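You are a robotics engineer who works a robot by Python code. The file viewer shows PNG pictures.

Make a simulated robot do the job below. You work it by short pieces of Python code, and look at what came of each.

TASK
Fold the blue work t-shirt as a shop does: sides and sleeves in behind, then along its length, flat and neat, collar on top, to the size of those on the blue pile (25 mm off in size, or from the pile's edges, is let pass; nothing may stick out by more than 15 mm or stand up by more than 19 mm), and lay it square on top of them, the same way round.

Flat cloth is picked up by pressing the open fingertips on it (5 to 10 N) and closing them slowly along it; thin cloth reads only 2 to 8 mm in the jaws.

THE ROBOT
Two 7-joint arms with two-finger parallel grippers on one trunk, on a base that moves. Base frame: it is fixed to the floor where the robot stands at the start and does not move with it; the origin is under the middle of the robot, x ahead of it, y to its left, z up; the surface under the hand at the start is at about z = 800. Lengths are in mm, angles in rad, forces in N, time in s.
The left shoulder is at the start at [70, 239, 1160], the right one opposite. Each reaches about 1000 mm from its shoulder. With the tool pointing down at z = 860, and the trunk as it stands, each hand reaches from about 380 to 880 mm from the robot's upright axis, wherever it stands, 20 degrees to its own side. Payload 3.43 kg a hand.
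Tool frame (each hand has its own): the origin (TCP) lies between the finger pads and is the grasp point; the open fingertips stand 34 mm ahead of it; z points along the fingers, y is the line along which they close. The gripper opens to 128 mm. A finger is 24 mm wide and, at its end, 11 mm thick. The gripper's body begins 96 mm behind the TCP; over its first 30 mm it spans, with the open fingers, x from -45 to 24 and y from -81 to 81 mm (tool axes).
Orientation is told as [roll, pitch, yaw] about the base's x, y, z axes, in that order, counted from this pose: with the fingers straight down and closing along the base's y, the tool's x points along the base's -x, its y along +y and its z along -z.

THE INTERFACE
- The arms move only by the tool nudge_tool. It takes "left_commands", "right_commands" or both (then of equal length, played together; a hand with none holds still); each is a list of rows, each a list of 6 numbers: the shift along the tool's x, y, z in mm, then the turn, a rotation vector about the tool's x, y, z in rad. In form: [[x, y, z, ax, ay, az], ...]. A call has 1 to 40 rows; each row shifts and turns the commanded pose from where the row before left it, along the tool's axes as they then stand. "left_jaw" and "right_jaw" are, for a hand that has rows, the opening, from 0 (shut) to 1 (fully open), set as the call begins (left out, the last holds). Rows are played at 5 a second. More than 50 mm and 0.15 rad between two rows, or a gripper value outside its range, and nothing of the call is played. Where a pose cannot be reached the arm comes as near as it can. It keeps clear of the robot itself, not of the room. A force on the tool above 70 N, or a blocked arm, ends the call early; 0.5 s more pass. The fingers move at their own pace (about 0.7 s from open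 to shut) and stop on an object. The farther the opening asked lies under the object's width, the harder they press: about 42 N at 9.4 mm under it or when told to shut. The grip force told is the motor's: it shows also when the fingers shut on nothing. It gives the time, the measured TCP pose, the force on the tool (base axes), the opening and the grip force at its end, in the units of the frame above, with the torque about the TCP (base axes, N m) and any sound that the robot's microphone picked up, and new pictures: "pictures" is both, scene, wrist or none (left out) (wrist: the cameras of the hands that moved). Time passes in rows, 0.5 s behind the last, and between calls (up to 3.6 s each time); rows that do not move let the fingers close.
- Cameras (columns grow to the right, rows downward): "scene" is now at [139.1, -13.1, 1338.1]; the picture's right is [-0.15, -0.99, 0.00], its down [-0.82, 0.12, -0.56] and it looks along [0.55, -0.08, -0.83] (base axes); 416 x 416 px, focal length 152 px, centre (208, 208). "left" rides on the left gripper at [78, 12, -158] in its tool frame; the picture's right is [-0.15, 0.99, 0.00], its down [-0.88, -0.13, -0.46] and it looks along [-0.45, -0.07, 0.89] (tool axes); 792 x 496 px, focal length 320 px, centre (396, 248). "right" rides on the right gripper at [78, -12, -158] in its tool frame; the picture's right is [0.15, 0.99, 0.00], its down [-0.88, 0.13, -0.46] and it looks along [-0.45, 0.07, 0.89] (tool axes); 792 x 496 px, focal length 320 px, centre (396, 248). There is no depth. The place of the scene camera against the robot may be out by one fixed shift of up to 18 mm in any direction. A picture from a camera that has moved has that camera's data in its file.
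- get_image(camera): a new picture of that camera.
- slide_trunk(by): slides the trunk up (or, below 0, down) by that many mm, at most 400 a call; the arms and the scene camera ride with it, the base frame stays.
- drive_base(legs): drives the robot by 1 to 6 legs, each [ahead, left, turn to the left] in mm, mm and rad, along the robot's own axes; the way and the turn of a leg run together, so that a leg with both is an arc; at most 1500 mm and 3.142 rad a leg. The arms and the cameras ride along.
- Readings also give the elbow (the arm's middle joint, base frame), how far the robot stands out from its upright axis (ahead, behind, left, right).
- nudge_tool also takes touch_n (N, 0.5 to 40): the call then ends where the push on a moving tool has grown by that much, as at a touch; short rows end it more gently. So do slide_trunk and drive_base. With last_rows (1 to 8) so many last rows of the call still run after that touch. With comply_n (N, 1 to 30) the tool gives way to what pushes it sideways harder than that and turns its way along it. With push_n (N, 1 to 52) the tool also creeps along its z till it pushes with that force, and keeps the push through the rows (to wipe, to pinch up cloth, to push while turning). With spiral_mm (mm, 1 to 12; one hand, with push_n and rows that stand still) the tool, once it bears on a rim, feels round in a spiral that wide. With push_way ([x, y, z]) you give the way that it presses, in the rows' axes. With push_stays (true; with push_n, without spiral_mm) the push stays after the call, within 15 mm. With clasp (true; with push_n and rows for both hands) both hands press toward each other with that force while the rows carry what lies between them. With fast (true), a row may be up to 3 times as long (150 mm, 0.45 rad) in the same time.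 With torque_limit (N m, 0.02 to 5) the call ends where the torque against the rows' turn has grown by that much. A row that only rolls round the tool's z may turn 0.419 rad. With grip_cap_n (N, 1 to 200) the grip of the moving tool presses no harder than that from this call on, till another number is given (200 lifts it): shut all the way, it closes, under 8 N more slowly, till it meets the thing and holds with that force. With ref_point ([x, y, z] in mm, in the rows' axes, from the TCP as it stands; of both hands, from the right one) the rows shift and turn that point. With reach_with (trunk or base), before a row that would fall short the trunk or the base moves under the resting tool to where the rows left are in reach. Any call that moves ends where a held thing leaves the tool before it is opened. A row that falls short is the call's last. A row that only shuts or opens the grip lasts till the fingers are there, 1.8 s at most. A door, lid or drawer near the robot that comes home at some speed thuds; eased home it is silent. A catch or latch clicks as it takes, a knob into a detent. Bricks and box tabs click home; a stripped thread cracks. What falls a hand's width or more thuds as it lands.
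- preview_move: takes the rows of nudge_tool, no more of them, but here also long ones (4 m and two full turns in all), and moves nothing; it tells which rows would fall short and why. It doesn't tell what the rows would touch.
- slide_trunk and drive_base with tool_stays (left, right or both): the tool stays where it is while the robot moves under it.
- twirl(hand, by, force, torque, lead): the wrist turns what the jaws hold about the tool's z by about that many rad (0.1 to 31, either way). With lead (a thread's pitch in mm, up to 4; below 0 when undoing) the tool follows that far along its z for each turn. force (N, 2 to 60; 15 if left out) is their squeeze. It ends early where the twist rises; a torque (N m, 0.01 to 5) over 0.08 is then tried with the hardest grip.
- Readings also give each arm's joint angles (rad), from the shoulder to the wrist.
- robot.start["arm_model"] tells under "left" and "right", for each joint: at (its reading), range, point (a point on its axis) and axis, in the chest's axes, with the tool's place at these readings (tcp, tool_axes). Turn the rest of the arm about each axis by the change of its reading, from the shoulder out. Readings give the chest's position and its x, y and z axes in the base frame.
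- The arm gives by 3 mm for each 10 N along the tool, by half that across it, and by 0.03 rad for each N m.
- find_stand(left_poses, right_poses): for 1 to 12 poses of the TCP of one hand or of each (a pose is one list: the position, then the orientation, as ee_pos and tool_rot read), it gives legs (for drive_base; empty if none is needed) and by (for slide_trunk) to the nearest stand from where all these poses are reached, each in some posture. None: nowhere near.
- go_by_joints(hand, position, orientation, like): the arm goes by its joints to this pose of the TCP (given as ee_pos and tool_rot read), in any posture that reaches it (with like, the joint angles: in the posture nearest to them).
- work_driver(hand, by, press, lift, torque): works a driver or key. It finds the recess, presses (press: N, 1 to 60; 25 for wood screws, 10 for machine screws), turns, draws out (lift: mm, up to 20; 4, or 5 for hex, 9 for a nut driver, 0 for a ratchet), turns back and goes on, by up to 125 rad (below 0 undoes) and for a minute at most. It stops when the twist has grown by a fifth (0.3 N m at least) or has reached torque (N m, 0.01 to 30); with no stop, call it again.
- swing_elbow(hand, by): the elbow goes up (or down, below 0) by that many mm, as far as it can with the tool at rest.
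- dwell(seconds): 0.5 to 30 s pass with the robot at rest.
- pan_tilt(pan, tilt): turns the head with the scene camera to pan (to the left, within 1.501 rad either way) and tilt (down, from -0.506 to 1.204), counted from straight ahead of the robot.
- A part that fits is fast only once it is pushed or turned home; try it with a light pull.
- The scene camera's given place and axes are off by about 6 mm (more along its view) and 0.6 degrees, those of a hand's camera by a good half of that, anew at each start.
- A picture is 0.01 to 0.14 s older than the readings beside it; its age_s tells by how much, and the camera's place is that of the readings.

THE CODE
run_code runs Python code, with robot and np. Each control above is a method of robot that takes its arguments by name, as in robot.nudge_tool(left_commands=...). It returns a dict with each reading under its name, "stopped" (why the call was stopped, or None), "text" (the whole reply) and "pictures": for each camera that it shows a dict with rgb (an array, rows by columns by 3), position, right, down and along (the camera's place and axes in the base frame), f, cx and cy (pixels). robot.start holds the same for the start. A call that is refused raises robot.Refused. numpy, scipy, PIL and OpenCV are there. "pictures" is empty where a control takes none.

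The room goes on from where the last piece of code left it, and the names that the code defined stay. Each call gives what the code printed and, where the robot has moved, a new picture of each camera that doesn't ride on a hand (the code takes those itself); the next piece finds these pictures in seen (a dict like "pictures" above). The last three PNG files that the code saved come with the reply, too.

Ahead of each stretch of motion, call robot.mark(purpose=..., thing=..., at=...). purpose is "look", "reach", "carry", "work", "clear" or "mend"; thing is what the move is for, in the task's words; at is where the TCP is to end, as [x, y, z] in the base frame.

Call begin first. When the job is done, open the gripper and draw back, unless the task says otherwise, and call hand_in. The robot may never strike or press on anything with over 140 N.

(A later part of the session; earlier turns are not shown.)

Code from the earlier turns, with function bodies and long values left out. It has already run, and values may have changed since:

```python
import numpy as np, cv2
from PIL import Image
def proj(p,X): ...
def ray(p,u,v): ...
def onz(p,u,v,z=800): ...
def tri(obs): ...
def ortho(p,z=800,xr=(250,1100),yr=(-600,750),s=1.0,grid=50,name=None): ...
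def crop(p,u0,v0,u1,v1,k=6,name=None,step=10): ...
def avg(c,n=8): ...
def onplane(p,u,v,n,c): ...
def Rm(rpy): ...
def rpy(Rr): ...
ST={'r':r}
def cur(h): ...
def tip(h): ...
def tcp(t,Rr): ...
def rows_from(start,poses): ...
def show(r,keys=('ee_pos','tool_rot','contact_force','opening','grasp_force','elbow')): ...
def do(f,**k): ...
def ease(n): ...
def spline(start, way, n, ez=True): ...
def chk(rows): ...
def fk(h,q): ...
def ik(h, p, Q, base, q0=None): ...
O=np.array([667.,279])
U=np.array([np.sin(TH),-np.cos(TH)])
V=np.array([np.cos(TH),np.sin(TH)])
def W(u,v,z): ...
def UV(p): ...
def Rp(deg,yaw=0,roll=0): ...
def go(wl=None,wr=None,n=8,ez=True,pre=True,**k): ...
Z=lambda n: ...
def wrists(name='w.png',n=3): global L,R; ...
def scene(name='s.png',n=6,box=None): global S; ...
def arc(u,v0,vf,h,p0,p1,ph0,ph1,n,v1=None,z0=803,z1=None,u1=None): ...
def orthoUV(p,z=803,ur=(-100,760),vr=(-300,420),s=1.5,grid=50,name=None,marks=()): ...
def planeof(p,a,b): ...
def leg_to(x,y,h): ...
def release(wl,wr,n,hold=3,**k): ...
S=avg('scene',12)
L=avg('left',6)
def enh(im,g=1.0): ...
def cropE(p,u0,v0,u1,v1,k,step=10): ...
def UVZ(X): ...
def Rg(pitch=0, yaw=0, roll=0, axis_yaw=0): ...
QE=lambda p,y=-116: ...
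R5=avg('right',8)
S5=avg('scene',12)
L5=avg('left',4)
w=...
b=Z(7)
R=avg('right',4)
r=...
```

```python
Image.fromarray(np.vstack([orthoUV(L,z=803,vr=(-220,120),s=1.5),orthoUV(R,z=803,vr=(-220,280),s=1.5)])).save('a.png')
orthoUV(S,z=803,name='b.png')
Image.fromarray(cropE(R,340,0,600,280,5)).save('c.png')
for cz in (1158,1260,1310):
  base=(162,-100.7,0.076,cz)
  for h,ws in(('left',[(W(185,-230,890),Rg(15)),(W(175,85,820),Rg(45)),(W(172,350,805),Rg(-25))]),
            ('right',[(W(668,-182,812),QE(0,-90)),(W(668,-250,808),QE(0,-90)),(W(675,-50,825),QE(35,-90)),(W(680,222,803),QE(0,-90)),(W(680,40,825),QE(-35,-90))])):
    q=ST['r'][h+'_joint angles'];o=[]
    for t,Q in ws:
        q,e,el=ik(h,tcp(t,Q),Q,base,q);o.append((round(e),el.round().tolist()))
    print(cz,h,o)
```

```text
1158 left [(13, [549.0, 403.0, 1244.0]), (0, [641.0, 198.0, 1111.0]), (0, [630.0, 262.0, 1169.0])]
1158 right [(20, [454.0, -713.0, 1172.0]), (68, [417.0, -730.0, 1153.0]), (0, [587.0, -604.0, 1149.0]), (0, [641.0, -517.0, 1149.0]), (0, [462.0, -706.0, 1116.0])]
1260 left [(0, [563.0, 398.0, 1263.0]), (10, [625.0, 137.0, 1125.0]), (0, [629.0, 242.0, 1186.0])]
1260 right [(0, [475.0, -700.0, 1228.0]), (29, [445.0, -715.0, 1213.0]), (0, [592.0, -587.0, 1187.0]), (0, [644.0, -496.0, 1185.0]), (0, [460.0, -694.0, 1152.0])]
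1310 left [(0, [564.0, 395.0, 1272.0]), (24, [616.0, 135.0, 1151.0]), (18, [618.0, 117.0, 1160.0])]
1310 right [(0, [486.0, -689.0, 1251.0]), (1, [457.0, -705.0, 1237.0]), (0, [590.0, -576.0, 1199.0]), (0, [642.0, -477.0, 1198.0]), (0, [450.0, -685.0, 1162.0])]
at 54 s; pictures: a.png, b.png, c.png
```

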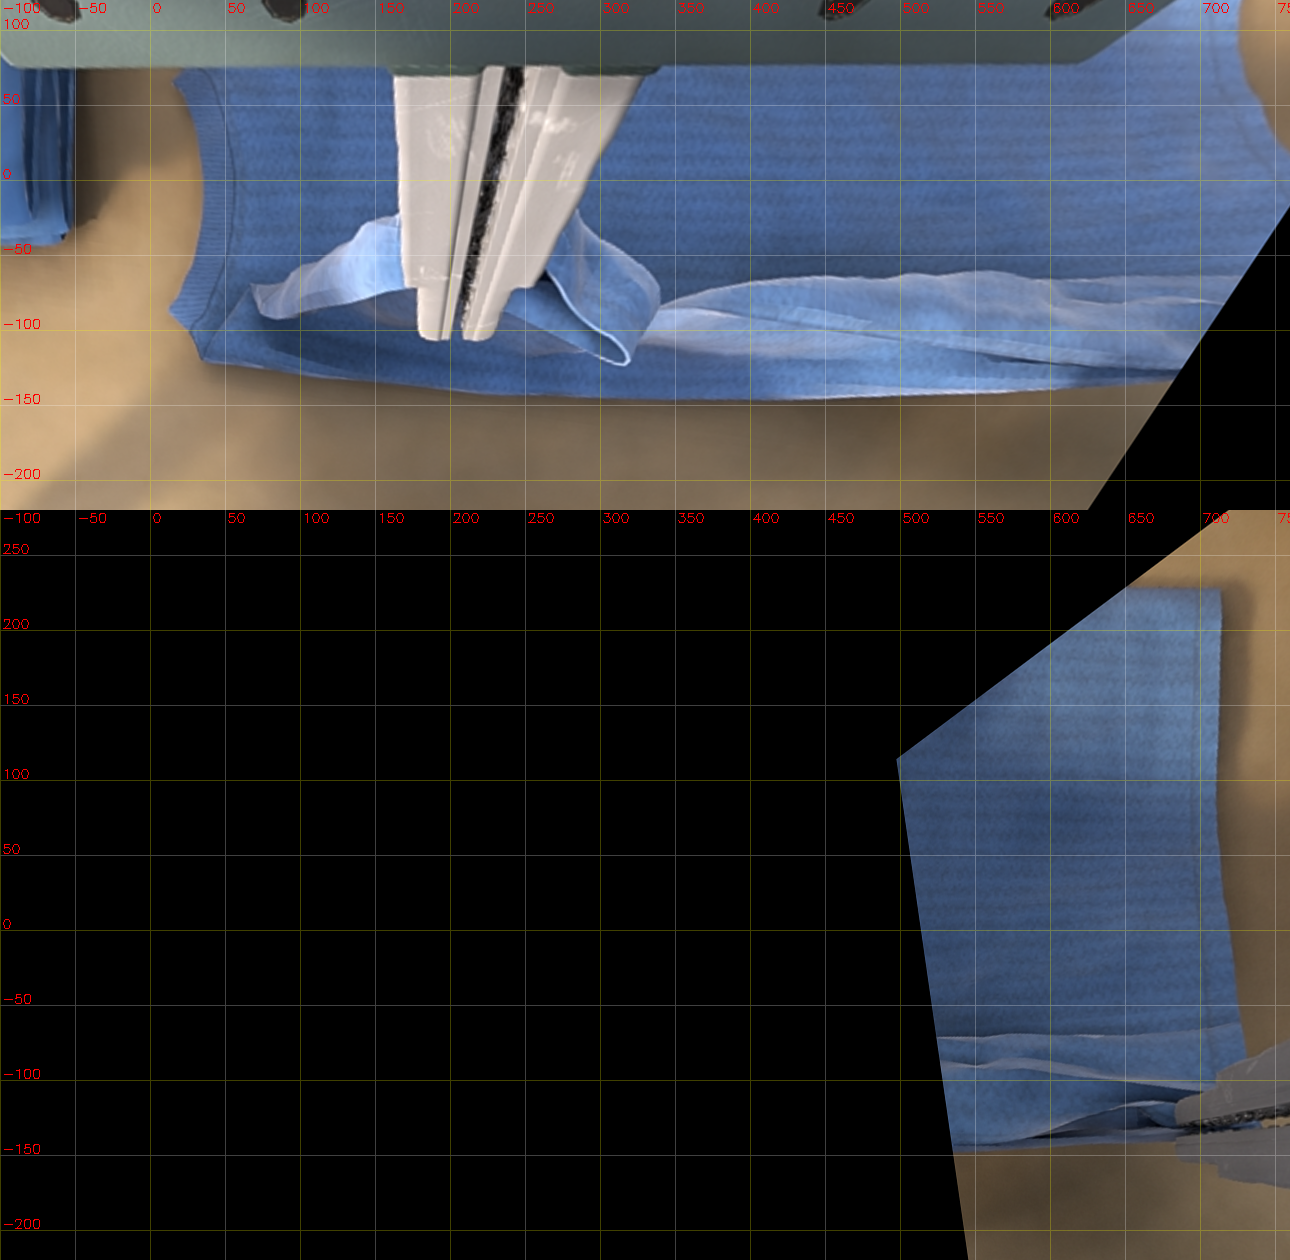

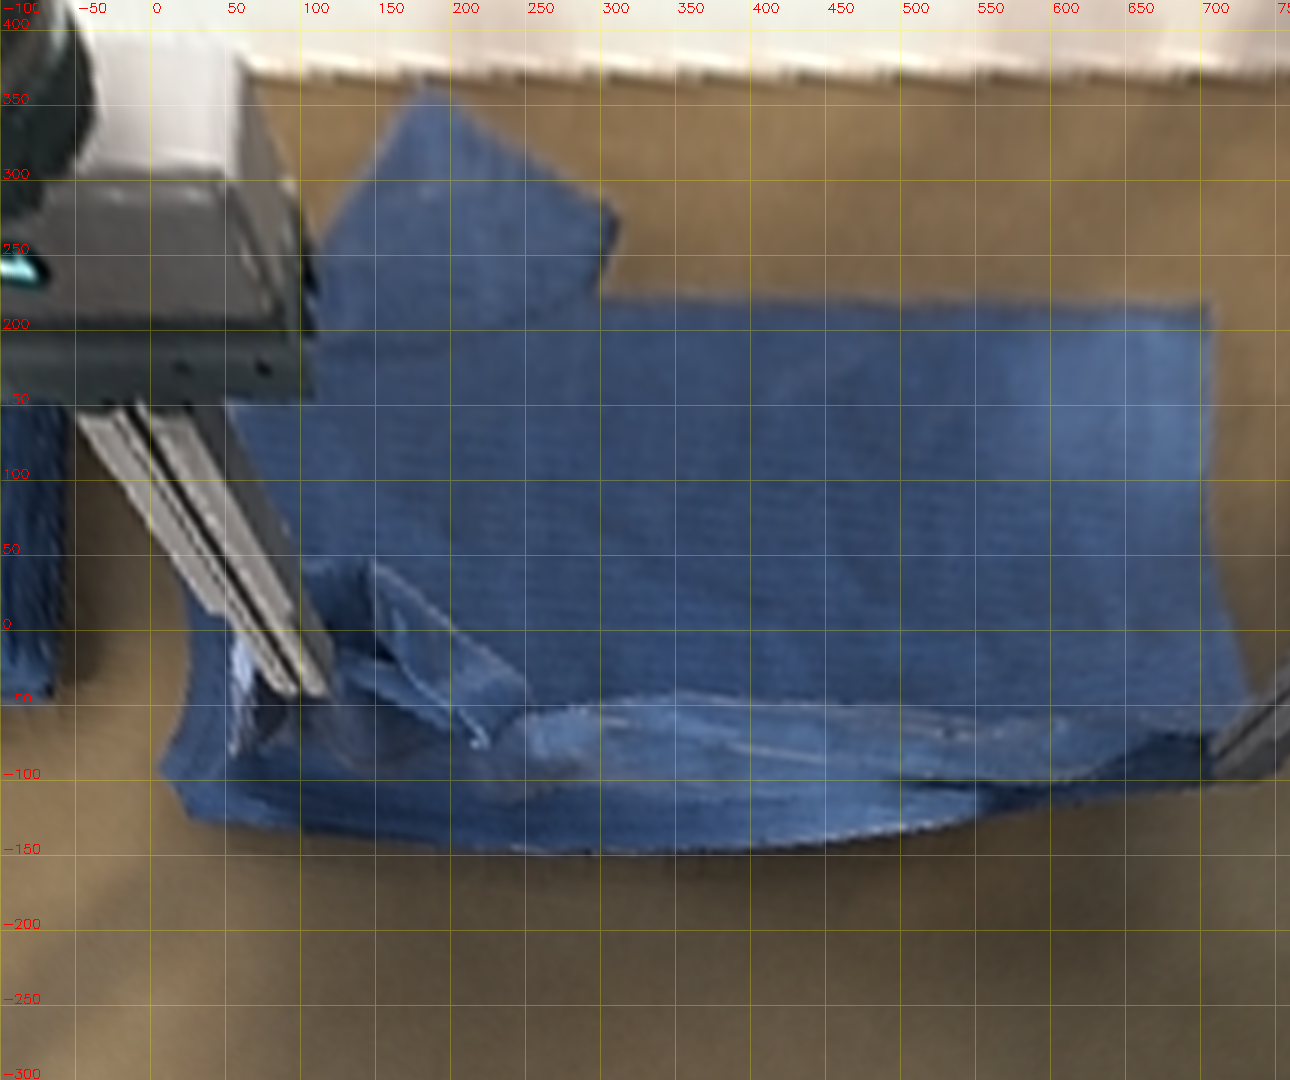

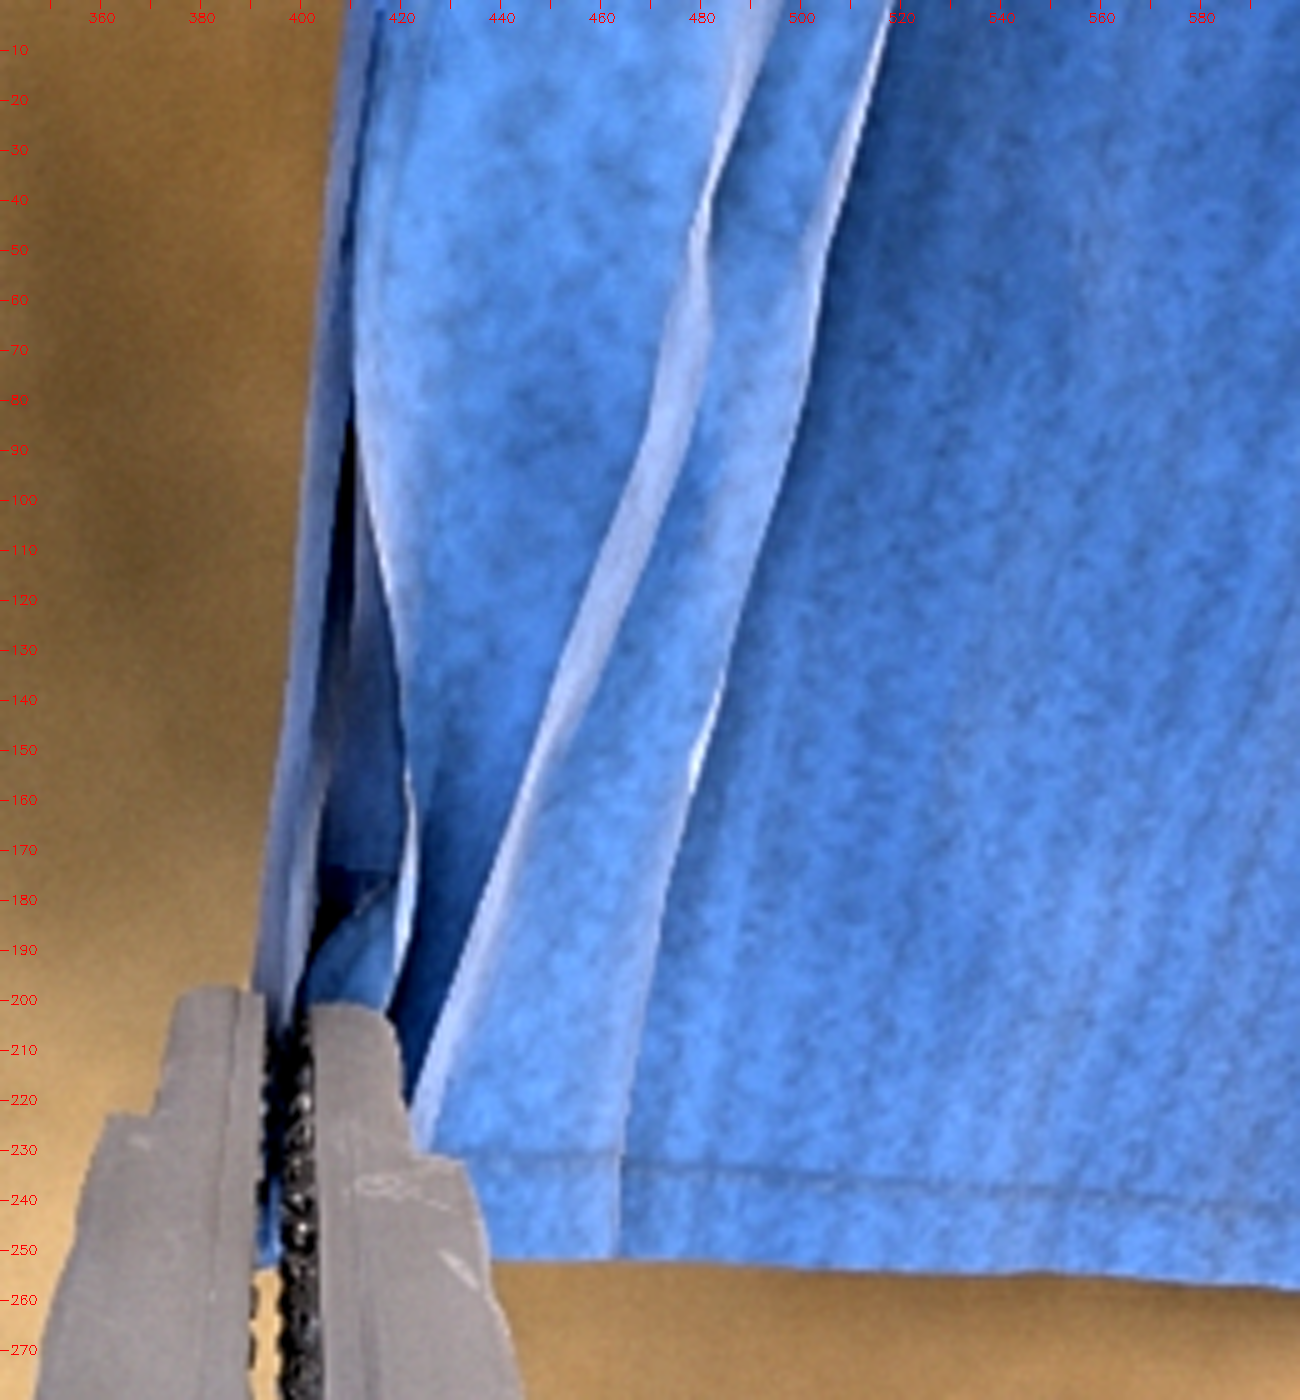

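```python
robot.mark(purpose="mend",thing="near side and hem corner of the blue work t-shirt",at=list(W(662,-178,870)))
r=do(robot.slide_trunk,by=110,tool_stays='both')
r=go([(W(180,-205,935),Rg(13)),(W(174,-275,880),Rg(22))],[(W(664,-158,866),QE(2,-90)),(W(660,-178,832),QE(3,-90))],n=9)
if r:
    R6=avg('right',3)
    r=do(robot.nudge_tool,right_commands=Z(3),right_jaw=0.3)
    wrists();scene(box=(80,130,320,280))
    Image.fromarray(np.hstack([cropE(R6,340,0,600,300,3),cropE(R,340,0,600,300,3)])).save('c.png')
```

```text
t 56.5 stopped: None base [162.0, -100.7, 0.076] chest z 1269.8
  left {'ee_pos': [550.4, 84.6, 1001.4], 'tool_rot': [-0.002, 0.093, 0.077], 'contact_force': [-0.1, -0.2, 0.1], 'opening': 3.2, 'grasp_force': 26.4, 'elbow': [540.0, 405.0, 1350.0]} tip [547.3  84.3 967.5]
  right {'ee_pos': [586.3, -397.7, 929.7], 'tool_rot': [-0.037, -0.002, -1.489], 'contact_force': [0.0, 0.4, 0.0], 'opening': 4.2, 'grasp_force': 25.9, 'elbow': [481.0, -695.0, 1283.0]} tip [ 585.1 -397.9  895.7]
{'left_commands': (np.float64(22.7), np.float64(0.042)), 'right_commands': (np.float64(11.1), np.float64(0.005))}
t 58.9 stopped: None base [162.0, -100.7, 0.076] chest z 1267.7
  left {'ee_pos': [418.8, 85.0, 911.9], 'tool_rot': [-0.002, 0.382, 0.079], 'contact_force': [-0.6, -0.4, 0.9], 'opening': 3.2, 'grasp_force': 26.1, 'elbow': [551.0, 403.0, 1258.0]} tip [406.2  83.9 880.4]
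  right {'ee_pos': [542.8, -392.0, 866.9], 'tool_rot': [-0.051, 0.002, -1.496], 'contact_force': [-0.1, -0.1, -0.6], 'opening': 4.2, 'grasp_force': 26.4, 'elbow': [487.0, -691.0, 1247.0]} tip [ 541.1 -392.1  832.9]
  ["left joints allow a turn about the tool's z of: [1.571, -4.363]", "right joints allow a turn about the tool's z of: [3.316, -2.793]"]
t 60.1 stopped: None base [162.0, -100.7, 0.076] chest z 1267.7
  left {'ee_pos': [418.9, 84.9, 911.9], 'tool_rot': [-0.002, 0.382, 0.079], 'contact_force': [-0.7, -0.6, 1.3], 'opening': 3.2, 'grasp_force': 26.3, 'elbow': [551.0, 403.0, 1258.0]} tip [406.3  83.8 880.4]
  right {'ee_pos': [543.1, -392.8, 866.7], 'tool_rot': [-0.052, 0.003, -1.498], 'contact_force': [0.0, 0.1, 0.3], 'opening': 38.2, 'grasp_force': 0.1, 'elbow': [486.0, -691.0, 1247.0]} tip [ 541.3 -392.8  832.7]
  ["right joints allow a turn about the tool's z of: [3.316, -2.793]"]
at 60 s; pictures: scene, w.png, s.png, c.png
```

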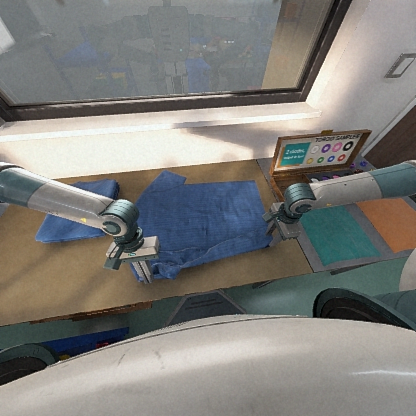

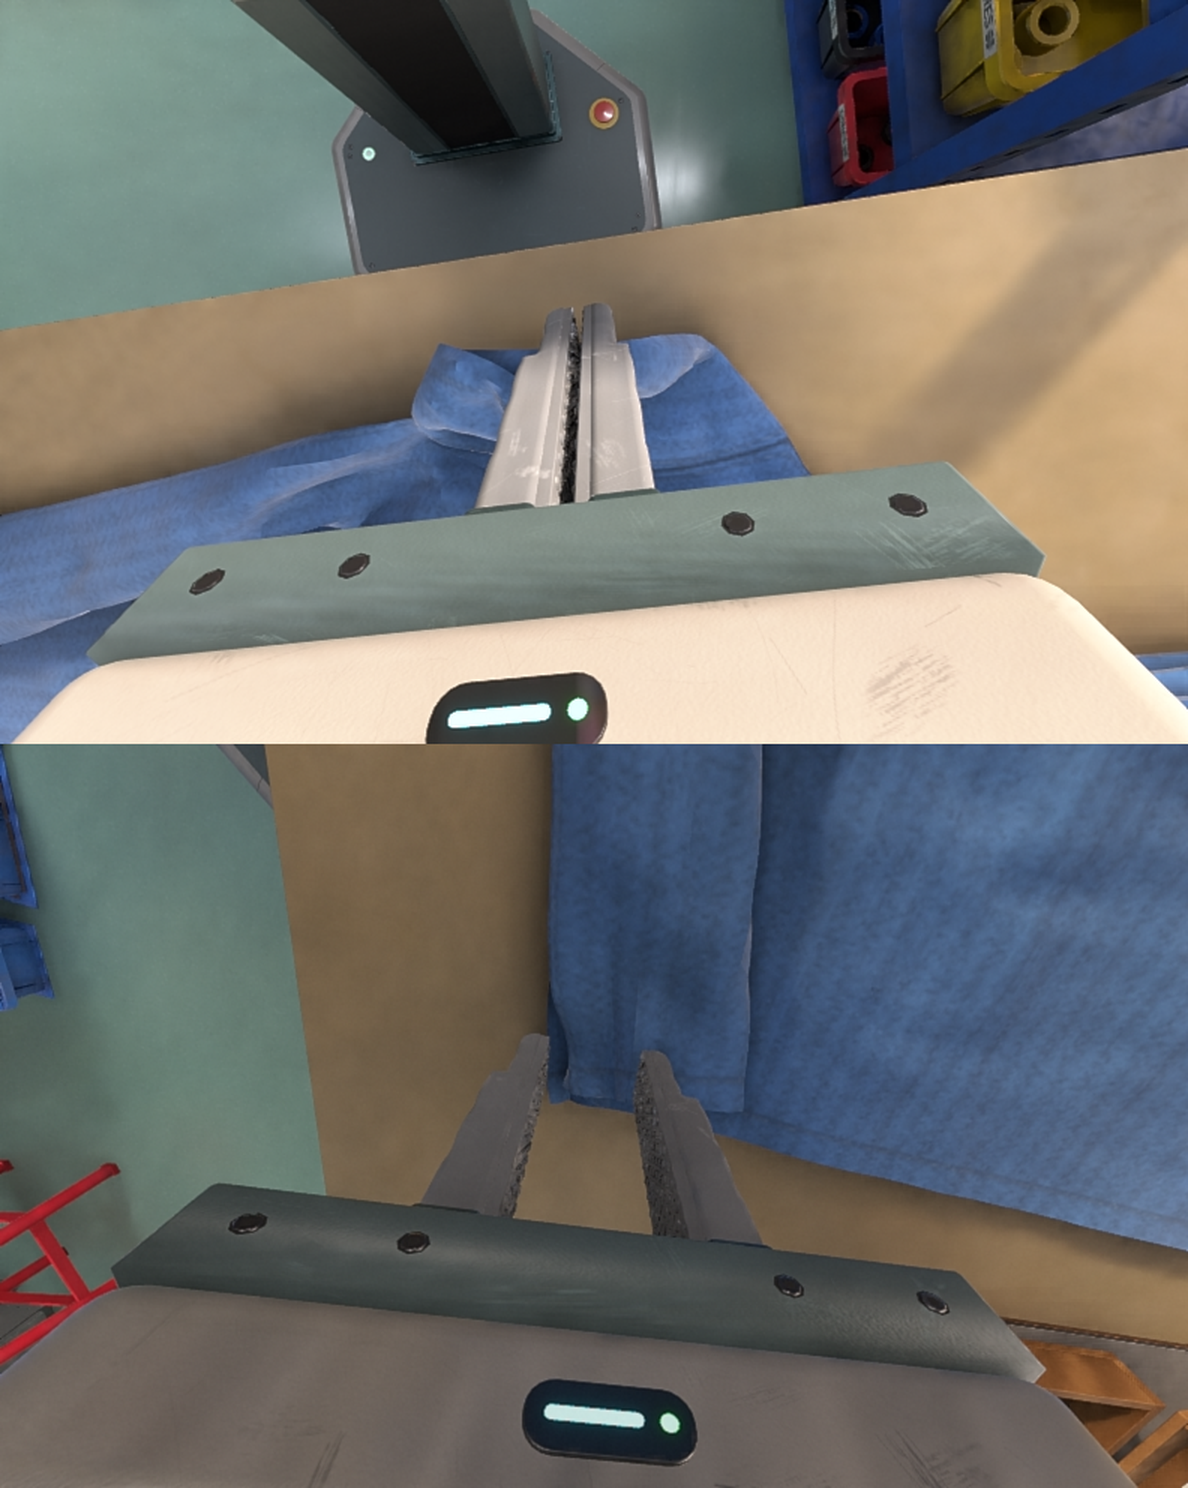

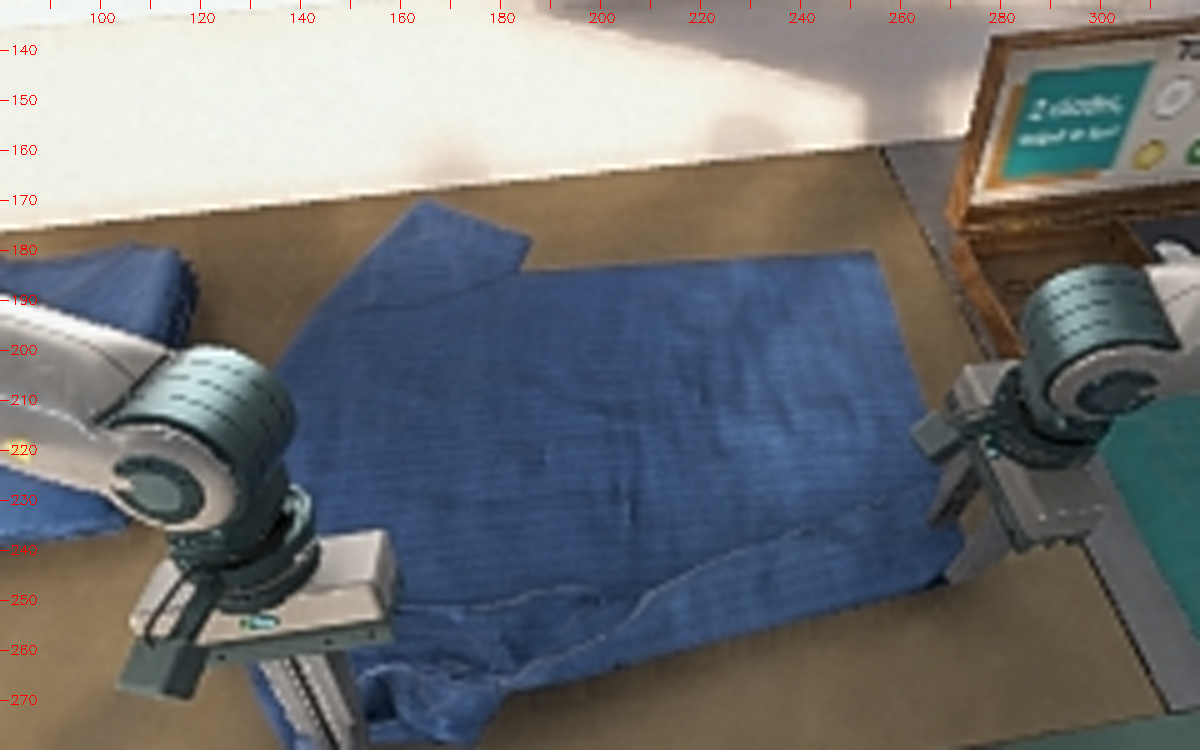

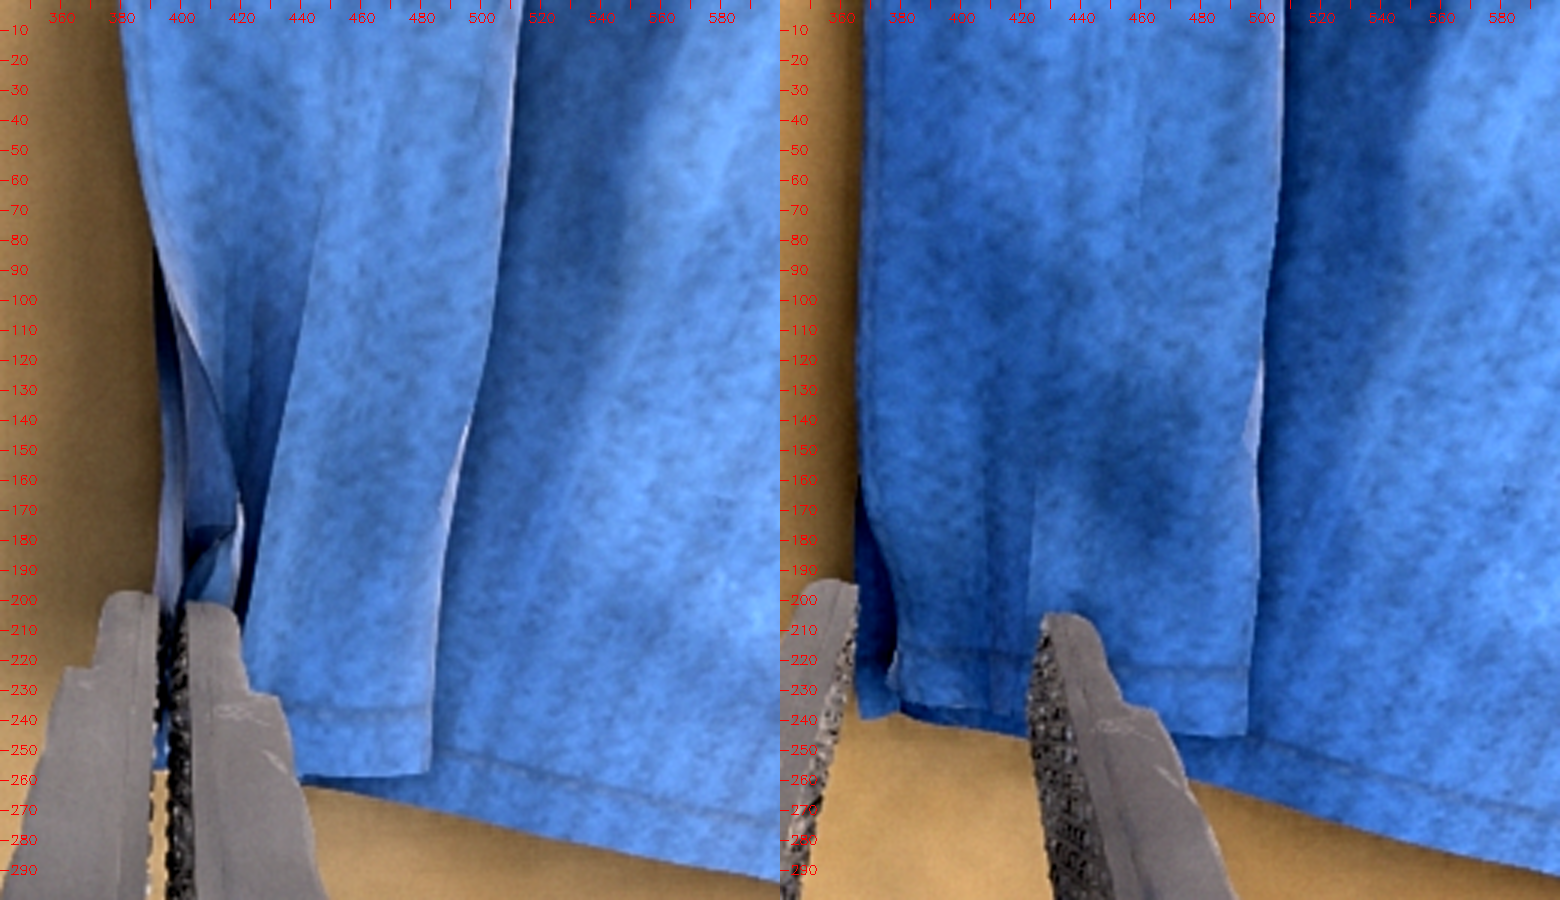

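```python
R7=avg('right',8);S7=avg('scene',10);L7=avg('left',4)
Image.fromarray(np.vstack([orthoUV(L7,z=805,vr=(-330,-80),s=1.6),orthoUV(R7,z=805,vr=(-260,260),s=1.6)])).save('a.png')
q=dict(S7);q['rgb']=enh(S7['rgb'][:,:,:],1.0)
orthoUV(S7,z=803,vr=(-330,420),name='b.png')
Image.fromarray(cropE(R7,345,120,515,270,8)).save('c.png')
for z in (803,812): print(z,[UVZ(onz(R7,*p,z)) for p in [(367,239),(378,235),(495,245),(368,160),(368,10),(507,10)]])
```

```text
803 [array([ 689.2, -197. ,  803. ]), array([ 684.5, -189. ,  803. ]), array([ 678. , -100.1,  803. ]), array([ 629.7, -202.4,  803. ]), array([ 546.3, -211.1,  803. ]), array([ 535.9, -133.9,  803. ])]
812 [array([ 684.9, -196.3,  812. ]), array([ 680.3, -188.6,  812. ]), array([ 674.1, -103.2,  812. ]), array([ 627.7, -201.5,  812. ]), array([ 547.7, -209.8,  812. ]), array([ 537.8, -135.7,  812. ])]
at 60 s; pictures: a.png, b.png, c.png
```

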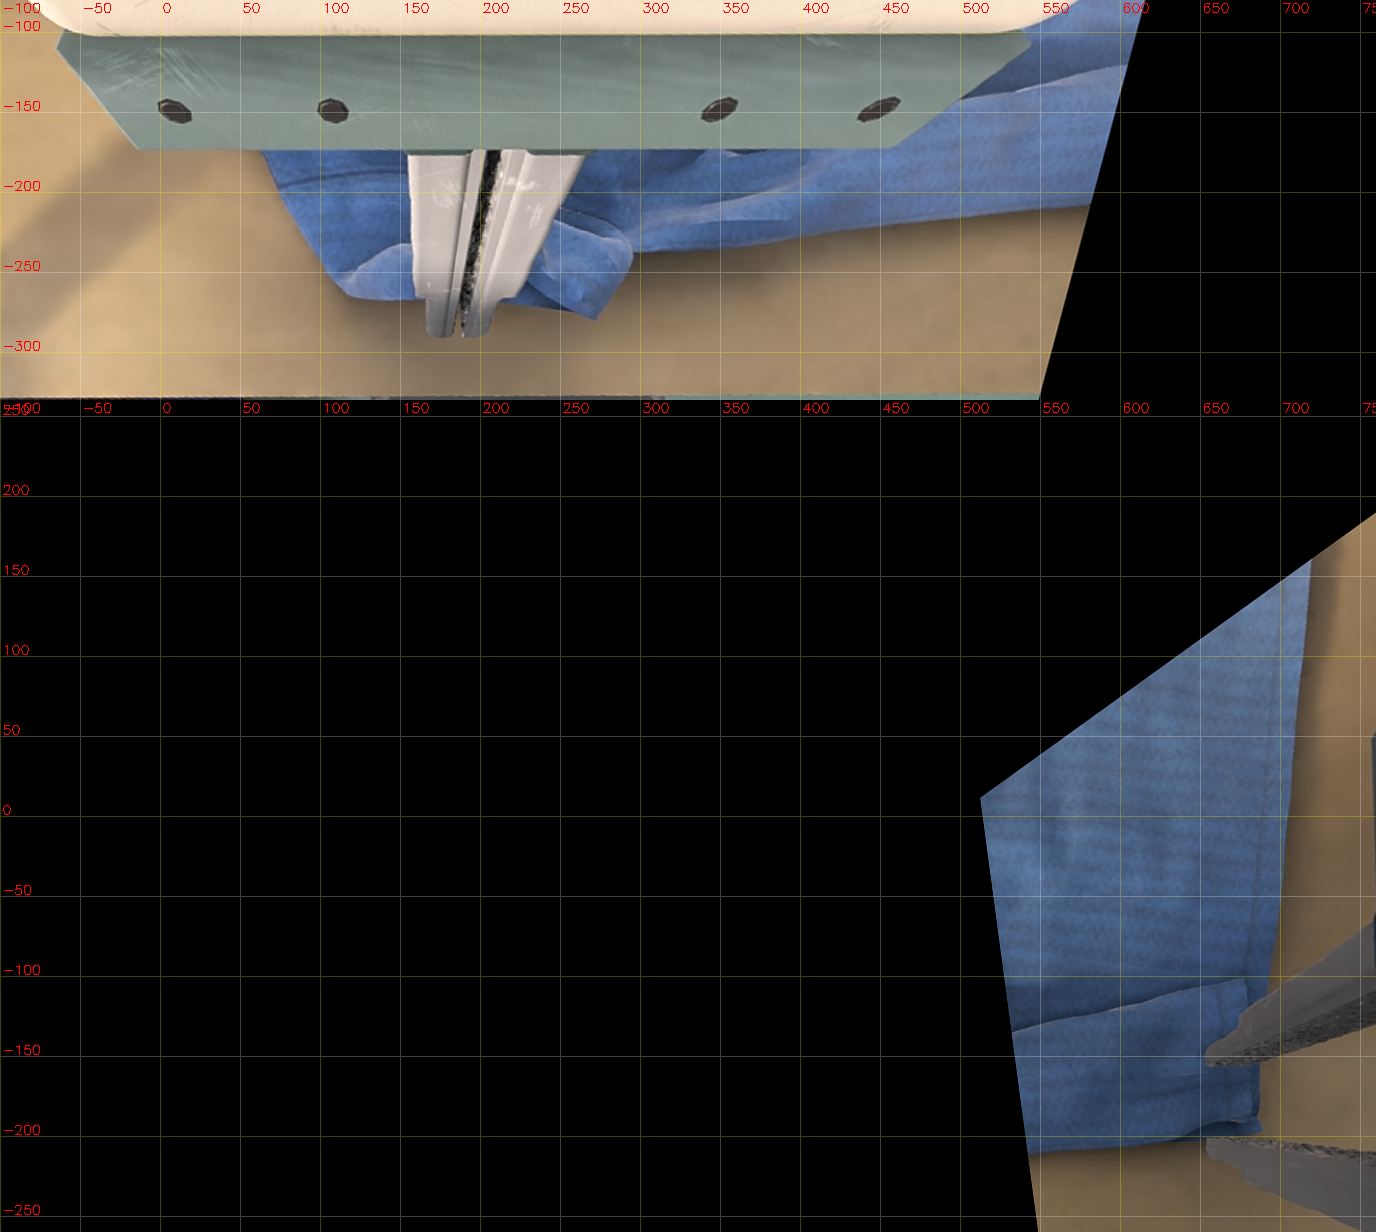

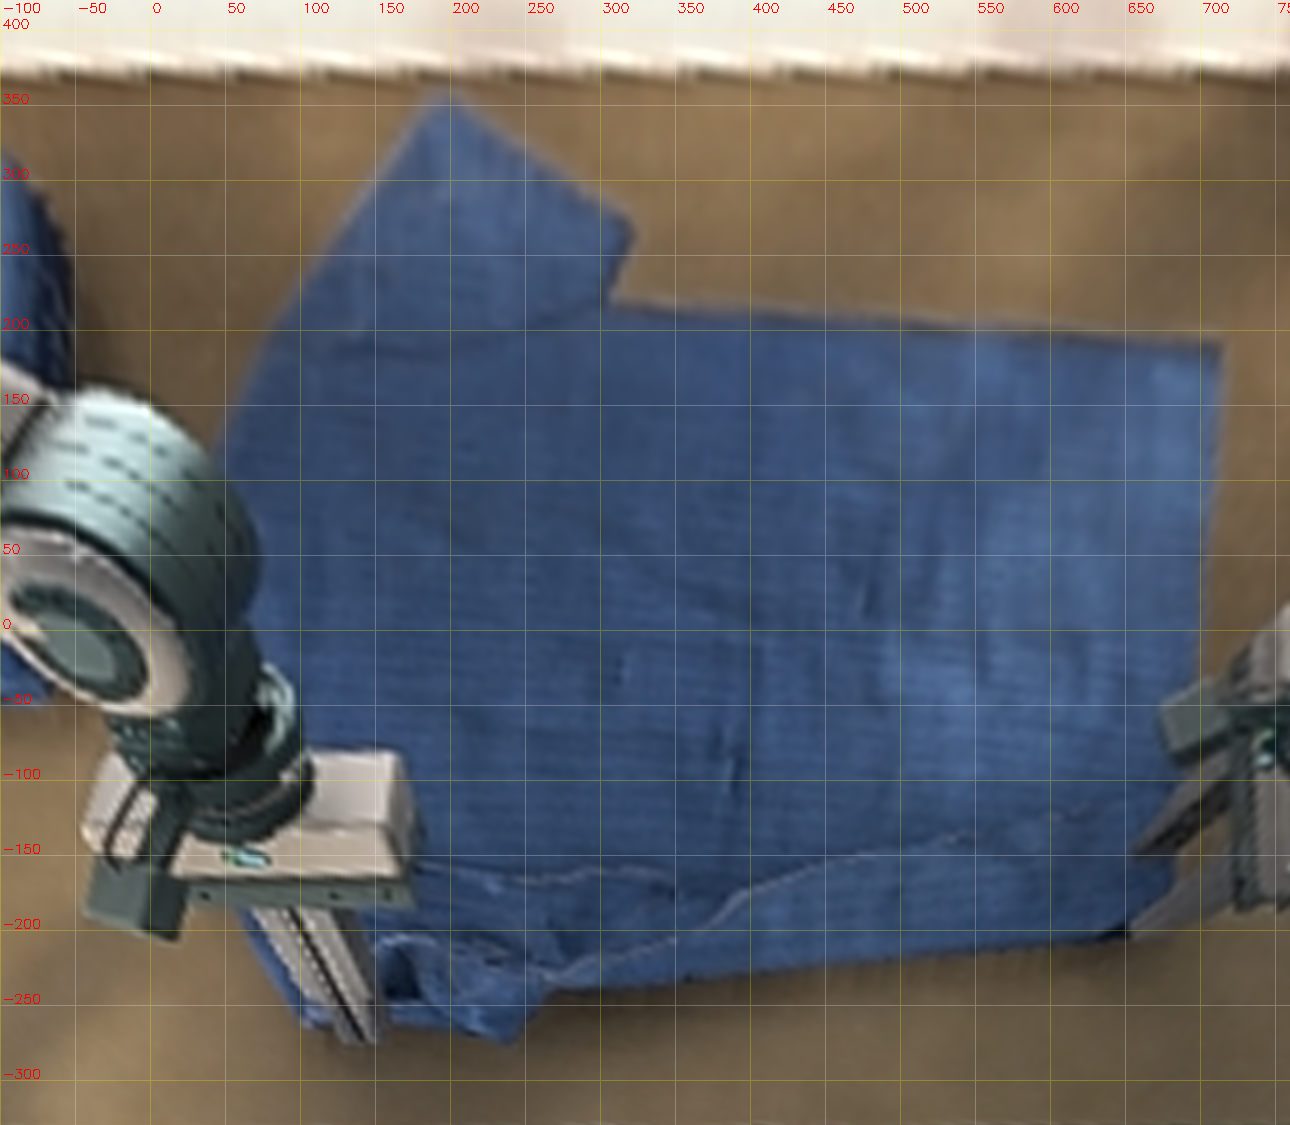

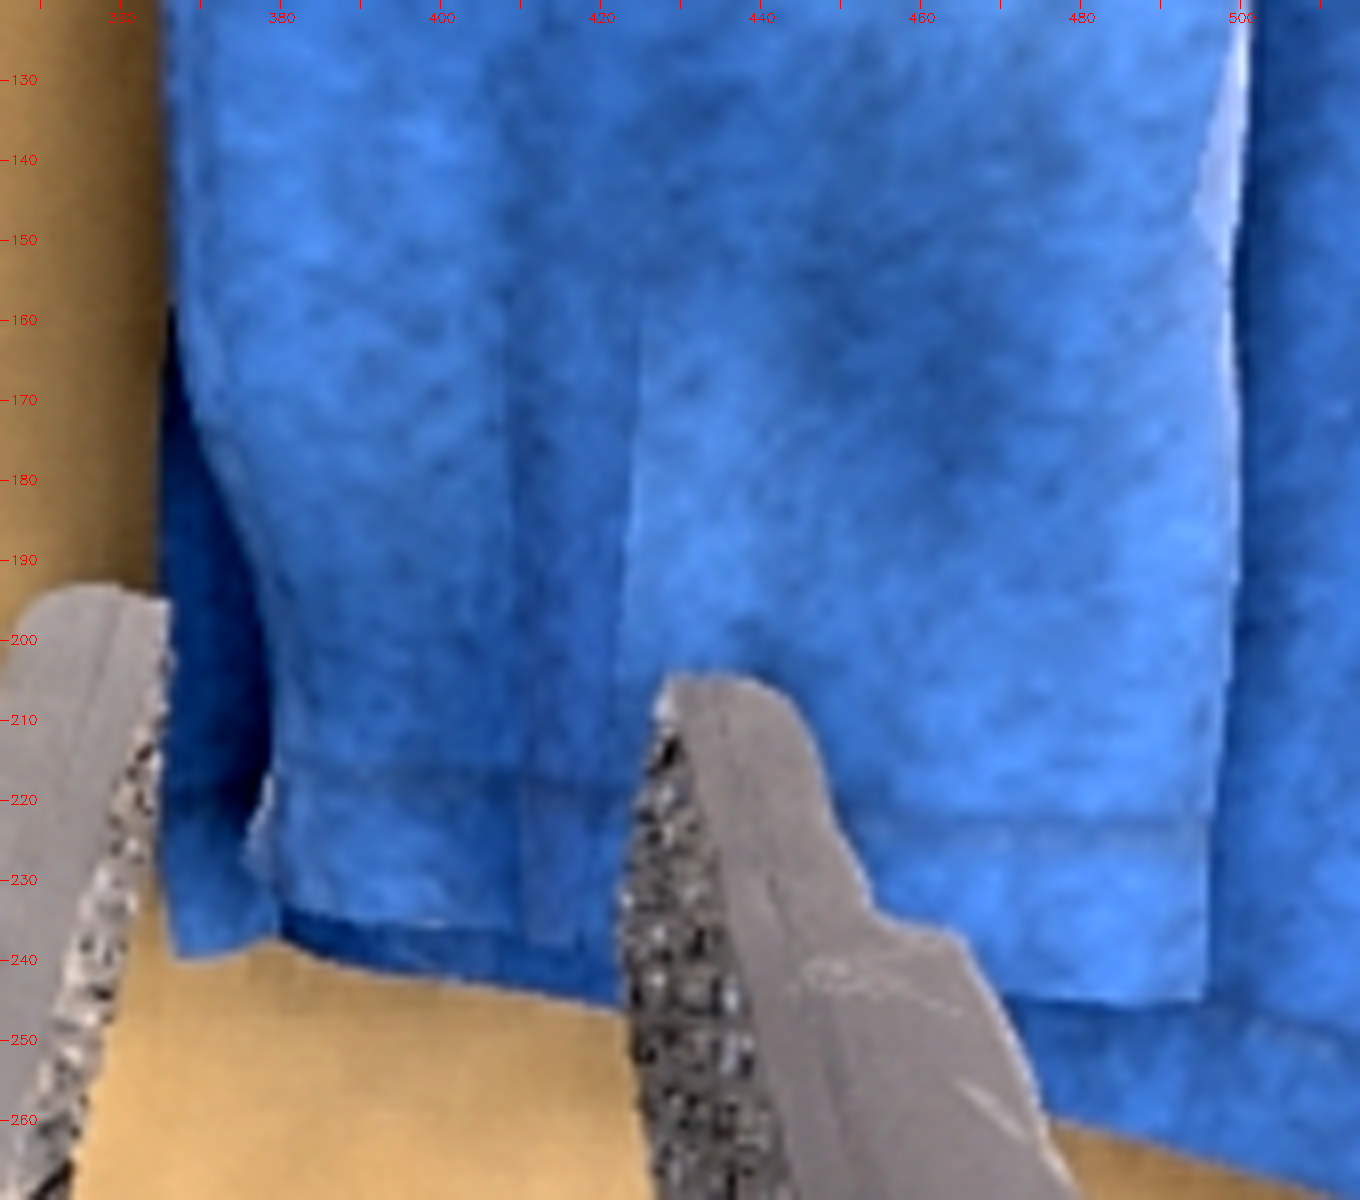

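```python
robot.mark(purpose="mend",thing="hem corner of the blue work t-shirt",at=list(W(667,-203,841)))
r=go(None,[(W(666,-204,831),QE(0,-92))],n=4,right_jaw=0.66)
R8=avg('right',8)
def sweep(pa,pb,ur,vr,zs,s=2.0,win=9):
    us=np.arange(ur[0],ur[1],1/s); vs=np.arange(vr[1],vr[0],-1/s);Uu,Vv=np.meshgrid(us,vs);XY=O+Uu[...,None]*U+Vv[...,None]*V
    def g(p,z):
        uv,d=proj(p,np.concatenate([XY,np.full(Uu.shape+(1,),z)],-1))
        im=p['rgb'].astype(np.float32).mean(2)
        return cv2.remap(im,(uv[...,0]-0.5).astype(np.float32),(uv[...,1]-0.5).astype(np.float32),cv2.INTER_CUBIC)
    sc=[];B=lambda x:cv2.GaussianBlur(x,(0,0),win)
    for z in zs:
        a,b=g(pa,z),g(pb,z);a=a-cv2.GaussianBlur(a,(0,0),5);b=b-cv2.GaussianBlur(b,(0,0),5)
        sc.append(B(a*b)/np.sqrt(B(a*a)*B(b*b)+1e-6))
    sc=np.array(sc);return us,vs,np.array(zs)[sc.argmax(0)],sc.max(0)
us,vs,H,C=sweep(R7,R8,(540,720),(-230,20),np.arange(790,835,0.5),win=6)
print('   u:',[560,590,620,640,660,675])
for v in list(range(10,-90,-25))+list(range(-95,-216,-6)):
    i=np.argmin(abs(vs-v));print(v,[f"{H[i,np.argmin(abs(us-u))]:.1f}({C[i,np.argmin(abs(us-u))]:.1f})" for u in (560,590,620,640,660,675)])
Image.fromarray(np.hstack([cropE(R7,330,80,560,280,3),cropE(R8,330,80,560,280,3)])).resize((1840,800)).save('c.png')
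```

```text
{'right_commands': (np.float64(8.7), np.float64(0.018))}
t 61.7 stopped: None base [162.0, -100.7, 0.076] chest z 1268.4
  left {'ee_pos': [419.0, 84.9, 911.9], 'tool_rot': [-0.002, 0.382, 0.08], 'contact_force': [-0.7, -0.6, 1.1], 'opening': 3.2, 'grasp_force': 25.8, 'elbow': [551.0, 403.0, 1258.0]} tip [406.4  83.8 880.4]
  right {'ee_pos': [516.0, -400.3, 865.5], 'tool_rot': [-0.005, -0.002, -1.524], 'contact_force': [0.5, -0.1, 0.8], 'opening': 84.7, 'grasp_force': 0.1, 'elbow': [460.0, -706.0, 1234.0]} tip [ 515.8 -400.4  831.5]
  ["right joints allow a turn about the tool's z of: [3.142, -2.967]"]
   u: [560, 590, 620, 640, 660, 675]
10 ['804.0(0.9)', '805.5(0.9)', '804.0(0.9)', '803.5(0.9)', '804.0(0.9)', '805.0(0.9)']
-15 ['808.5(0.9)', '808.5(0.9)', '807.0(0.9)', '805.5(0.9)', '804.5(0.9)', '803.0(0.9)']
-40 ['808.5(0.9)', '806.0(0.9)', '807.0(0.9)', '807.5(0.9)', '805.5(0.9)', '805.0(0.9)']
-65 ['806.5(0.9)', '805.5(0.9)', '805.5(0.8)', '804.5(0.9)', '803.0(0.9)', '803.5(0.9)']
-95 ['803.5(0.9)', '801.5(0.9)', '799.5(0.9)', '800.5(0.9)', '805.5(0.4)', '809.0(0.6)']
-101 ['804.0(0.9)', '801.0(0.9)', '800.0(0.9)', '806.0(0.8)', '814.0(0.7)', '813.5(0.6)']
-107 ['802.0(0.9)', '800.0(0.9)', '804.5(0.9)', '809.5(0.9)', '815.0(0.9)', '815.0(0.7)']
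-113 ['801.5(0.9)', '806.0(0.6)', '806.0(1.0)', '809.5(0.9)', '814.5(0.9)', '814.5(0.8)']
-119 ['807.5(0.8)', '811.0(0.8)', '806.5(0.9)', '811.0(0.9)', '816.0(0.9)', '818.5(0.5)']
-125 ['810.5(0.9)', '812.0(0.8)', '810.5(0.7)', '813.0(0.9)', '816.5(0.9)', '792.5(0.3)']
-131 ['810.5(1.0)', '813.5(0.8)', '816.0(0.9)', '812.5(0.9)', '815.0(0.8)', '794.5(0.8)']
-137 ['812.0(0.9)', '817.5(0.9)', '815.0(0.9)', '812.5(0.9)', '813.5(0.3)', '793.5(0.6)']
-143 ['817.5(0.9)', '818.0(0.9)', '814.0(0.9)', '811.0(0.9)', '790.0(0.0)', '804.5(0.0)']
-149 ['820.0(0.9)', '818.5(0.9)', '813.0(0.9)', '810.5(0.8)', '804.0(0.1)', '794.0(-0.0)']
-155 ['821.0(0.8)', '819.5(0.9)', '814.0(0.9)', '813.5(0.8)', '806.5(0.3)', '790.0(0.2)']
-161 ['821.0(0.9)', '820.5(0.9)', '815.0(0.9)', '815.0(0.9)', '810.0(0.5)', '816.0(0.5)']
-167 ['820.5(1.0)', '820.5(0.9)', '813.5(0.9)', '814.0(0.8)', '808.0(0.8)', '811.5(0.7)']
-173 ['820.0(1.0)', '820.0(0.9)', '811.0(0.9)', '808.5(0.9)', '807.0(0.7)', '808.0(0.9)']
-179 ['818.5(0.9)', '818.0(0.9)', '810.0(0.9)', '809.5(0.9)', '808.5(0.8)', '811.0(0.8)']
-185 ['817.0(0.9)', '816.0(0.9)', '811.5(0.9)', '810.5(0.9)', '810.5(0.9)', '812.0(0.8)']
-191 ['814.0(0.9)', '814.0(0.9)', '812.5(0.9)', '811.0(0.9)', '810.5(0.9)', '810.5(0.8)']
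-197 ['811.0(0.9)', '811.5(0.9)', '810.5(0.9)', '811.0(0.9)', '815.5(0.3)', '807.5(0.5)']
-203 ['806.5(0.9)', '807.0(0.9)', '809.0(0.9)', '809.5(0.8)', '822.5(0.3)', '834.5(-0.0)']
-209 ['805.0(1.0)', '805.5(1.0)', '808.5(0.9)', '804.5(0.8)', '834.5(-0.0)', '819.5(0.0)']
-215 ['804.0(0.9)', '804.0(0.8)', '800.5(0.5)', '833.0(0.4)', '830.5(0.2)', '821.0(0.2)']
at 62 s; pictures: scene, c.png
```

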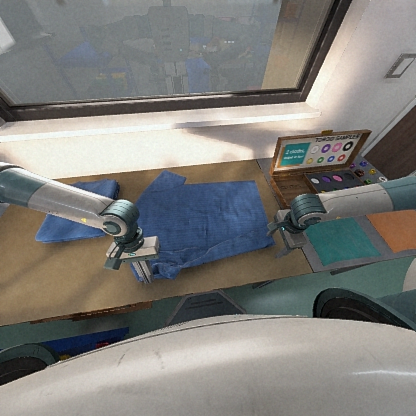

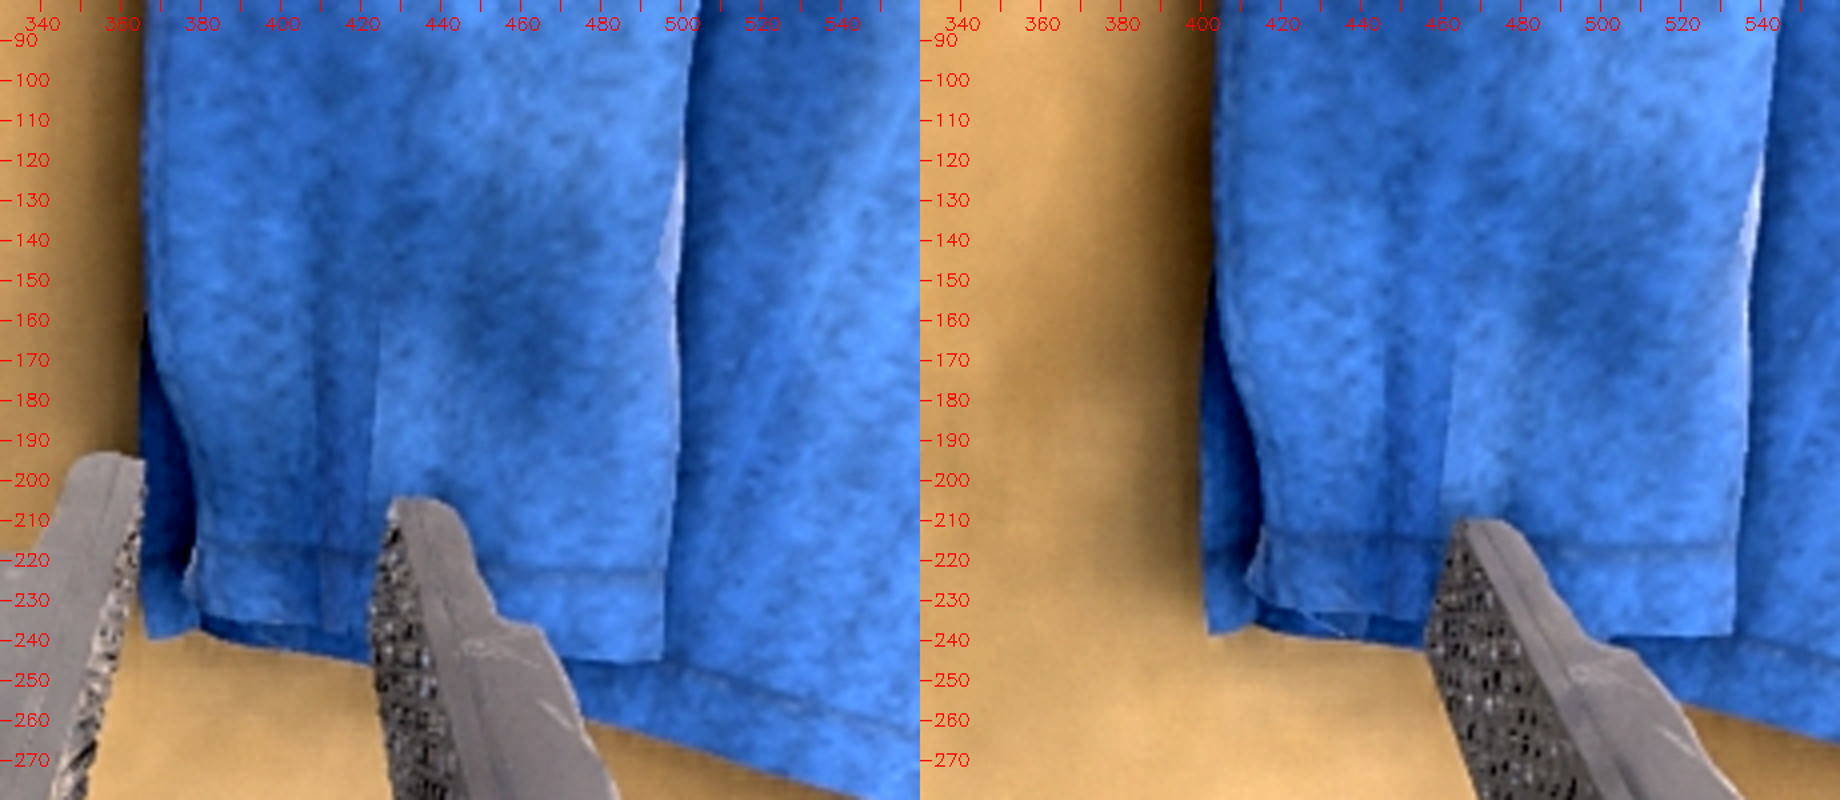

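```python
r=go(None,[(W(668,-206,806),QE(0,-92))],n=5)
print(UVZ(tip('right')))
Ra=avg('right',4)
r=do(robot.nudge_tool,right_commands=Z(4),right_jaw=0.2)
Rb=avg('right',4)
Image.fromarray(np.hstack([cropE(Ra,330,100,560,330,4),cropE(Rb,330,100,560,330,4)])).save('c.png')
```

```text
{'right_commands': (np.float64(6.6), np.float64(0.002))}
t 63.2 stopped: None base [162.0, -100.7, 0.076] chest z 1268.4
  left {'ee_pos': [418.9, 84.8, 911.9], 'tool_rot': [-0.002, 0.382, 0.079], 'contact_force': [-0.5, -0.7, 1.2], 'opening': 3.2, 'grasp_force': 26.1, 'elbow': [551.0, 403.0, 1258.0]} tip [406.3  83.7 880.4]
  right {'ee_pos': [513.8, -403.0, 840.3], 'tool_rot': [0.002, -0.002, -1.524], 'contact_force': [-0.2, -0.1, 1.2], 'opening': 84.7, 'grasp_force': 0.0, 'elbow': [461.0, -704.0, 1222.0]} tip [ 513.9 -403.1  806.3]
  ["right joints allow a turn about the tool's z of: [3.142, -2.967]"]
[ 667.9 -206.2  806.3]
t 65.7 stopped: None base [162.0, -100.7, 0.076] chest z 1268.4
  left {'ee_pos': [418.9, 84.8, 911.9], 'tool_rot': [-0.002, 0.382, 0.079], 'contact_force': [-0.6, -0.5, 1.4], 'opening': 3.2, 'grasp_force': 25.7, 'elbow': [551.0, 403.0, 1258.0]} tip [406.3  83.7 880.4]
  right {'ee_pos': [513.4, -403.5, 840.1], 'tool_rot': [0.004, 0.002, -1.524], 'contact_force': [-0.1, 0.3, 1.1], 'opening': 26.0, 'grasp_force': 0.0, 'elbow': [459.0, -705.0, 1221.0]} tip [ 513.5 -403.4  806.1]
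  ["right joints allow a turn about the tool's z of: [3.142, -2.967]"]
at 66 s; pictures: scene, c.png
```

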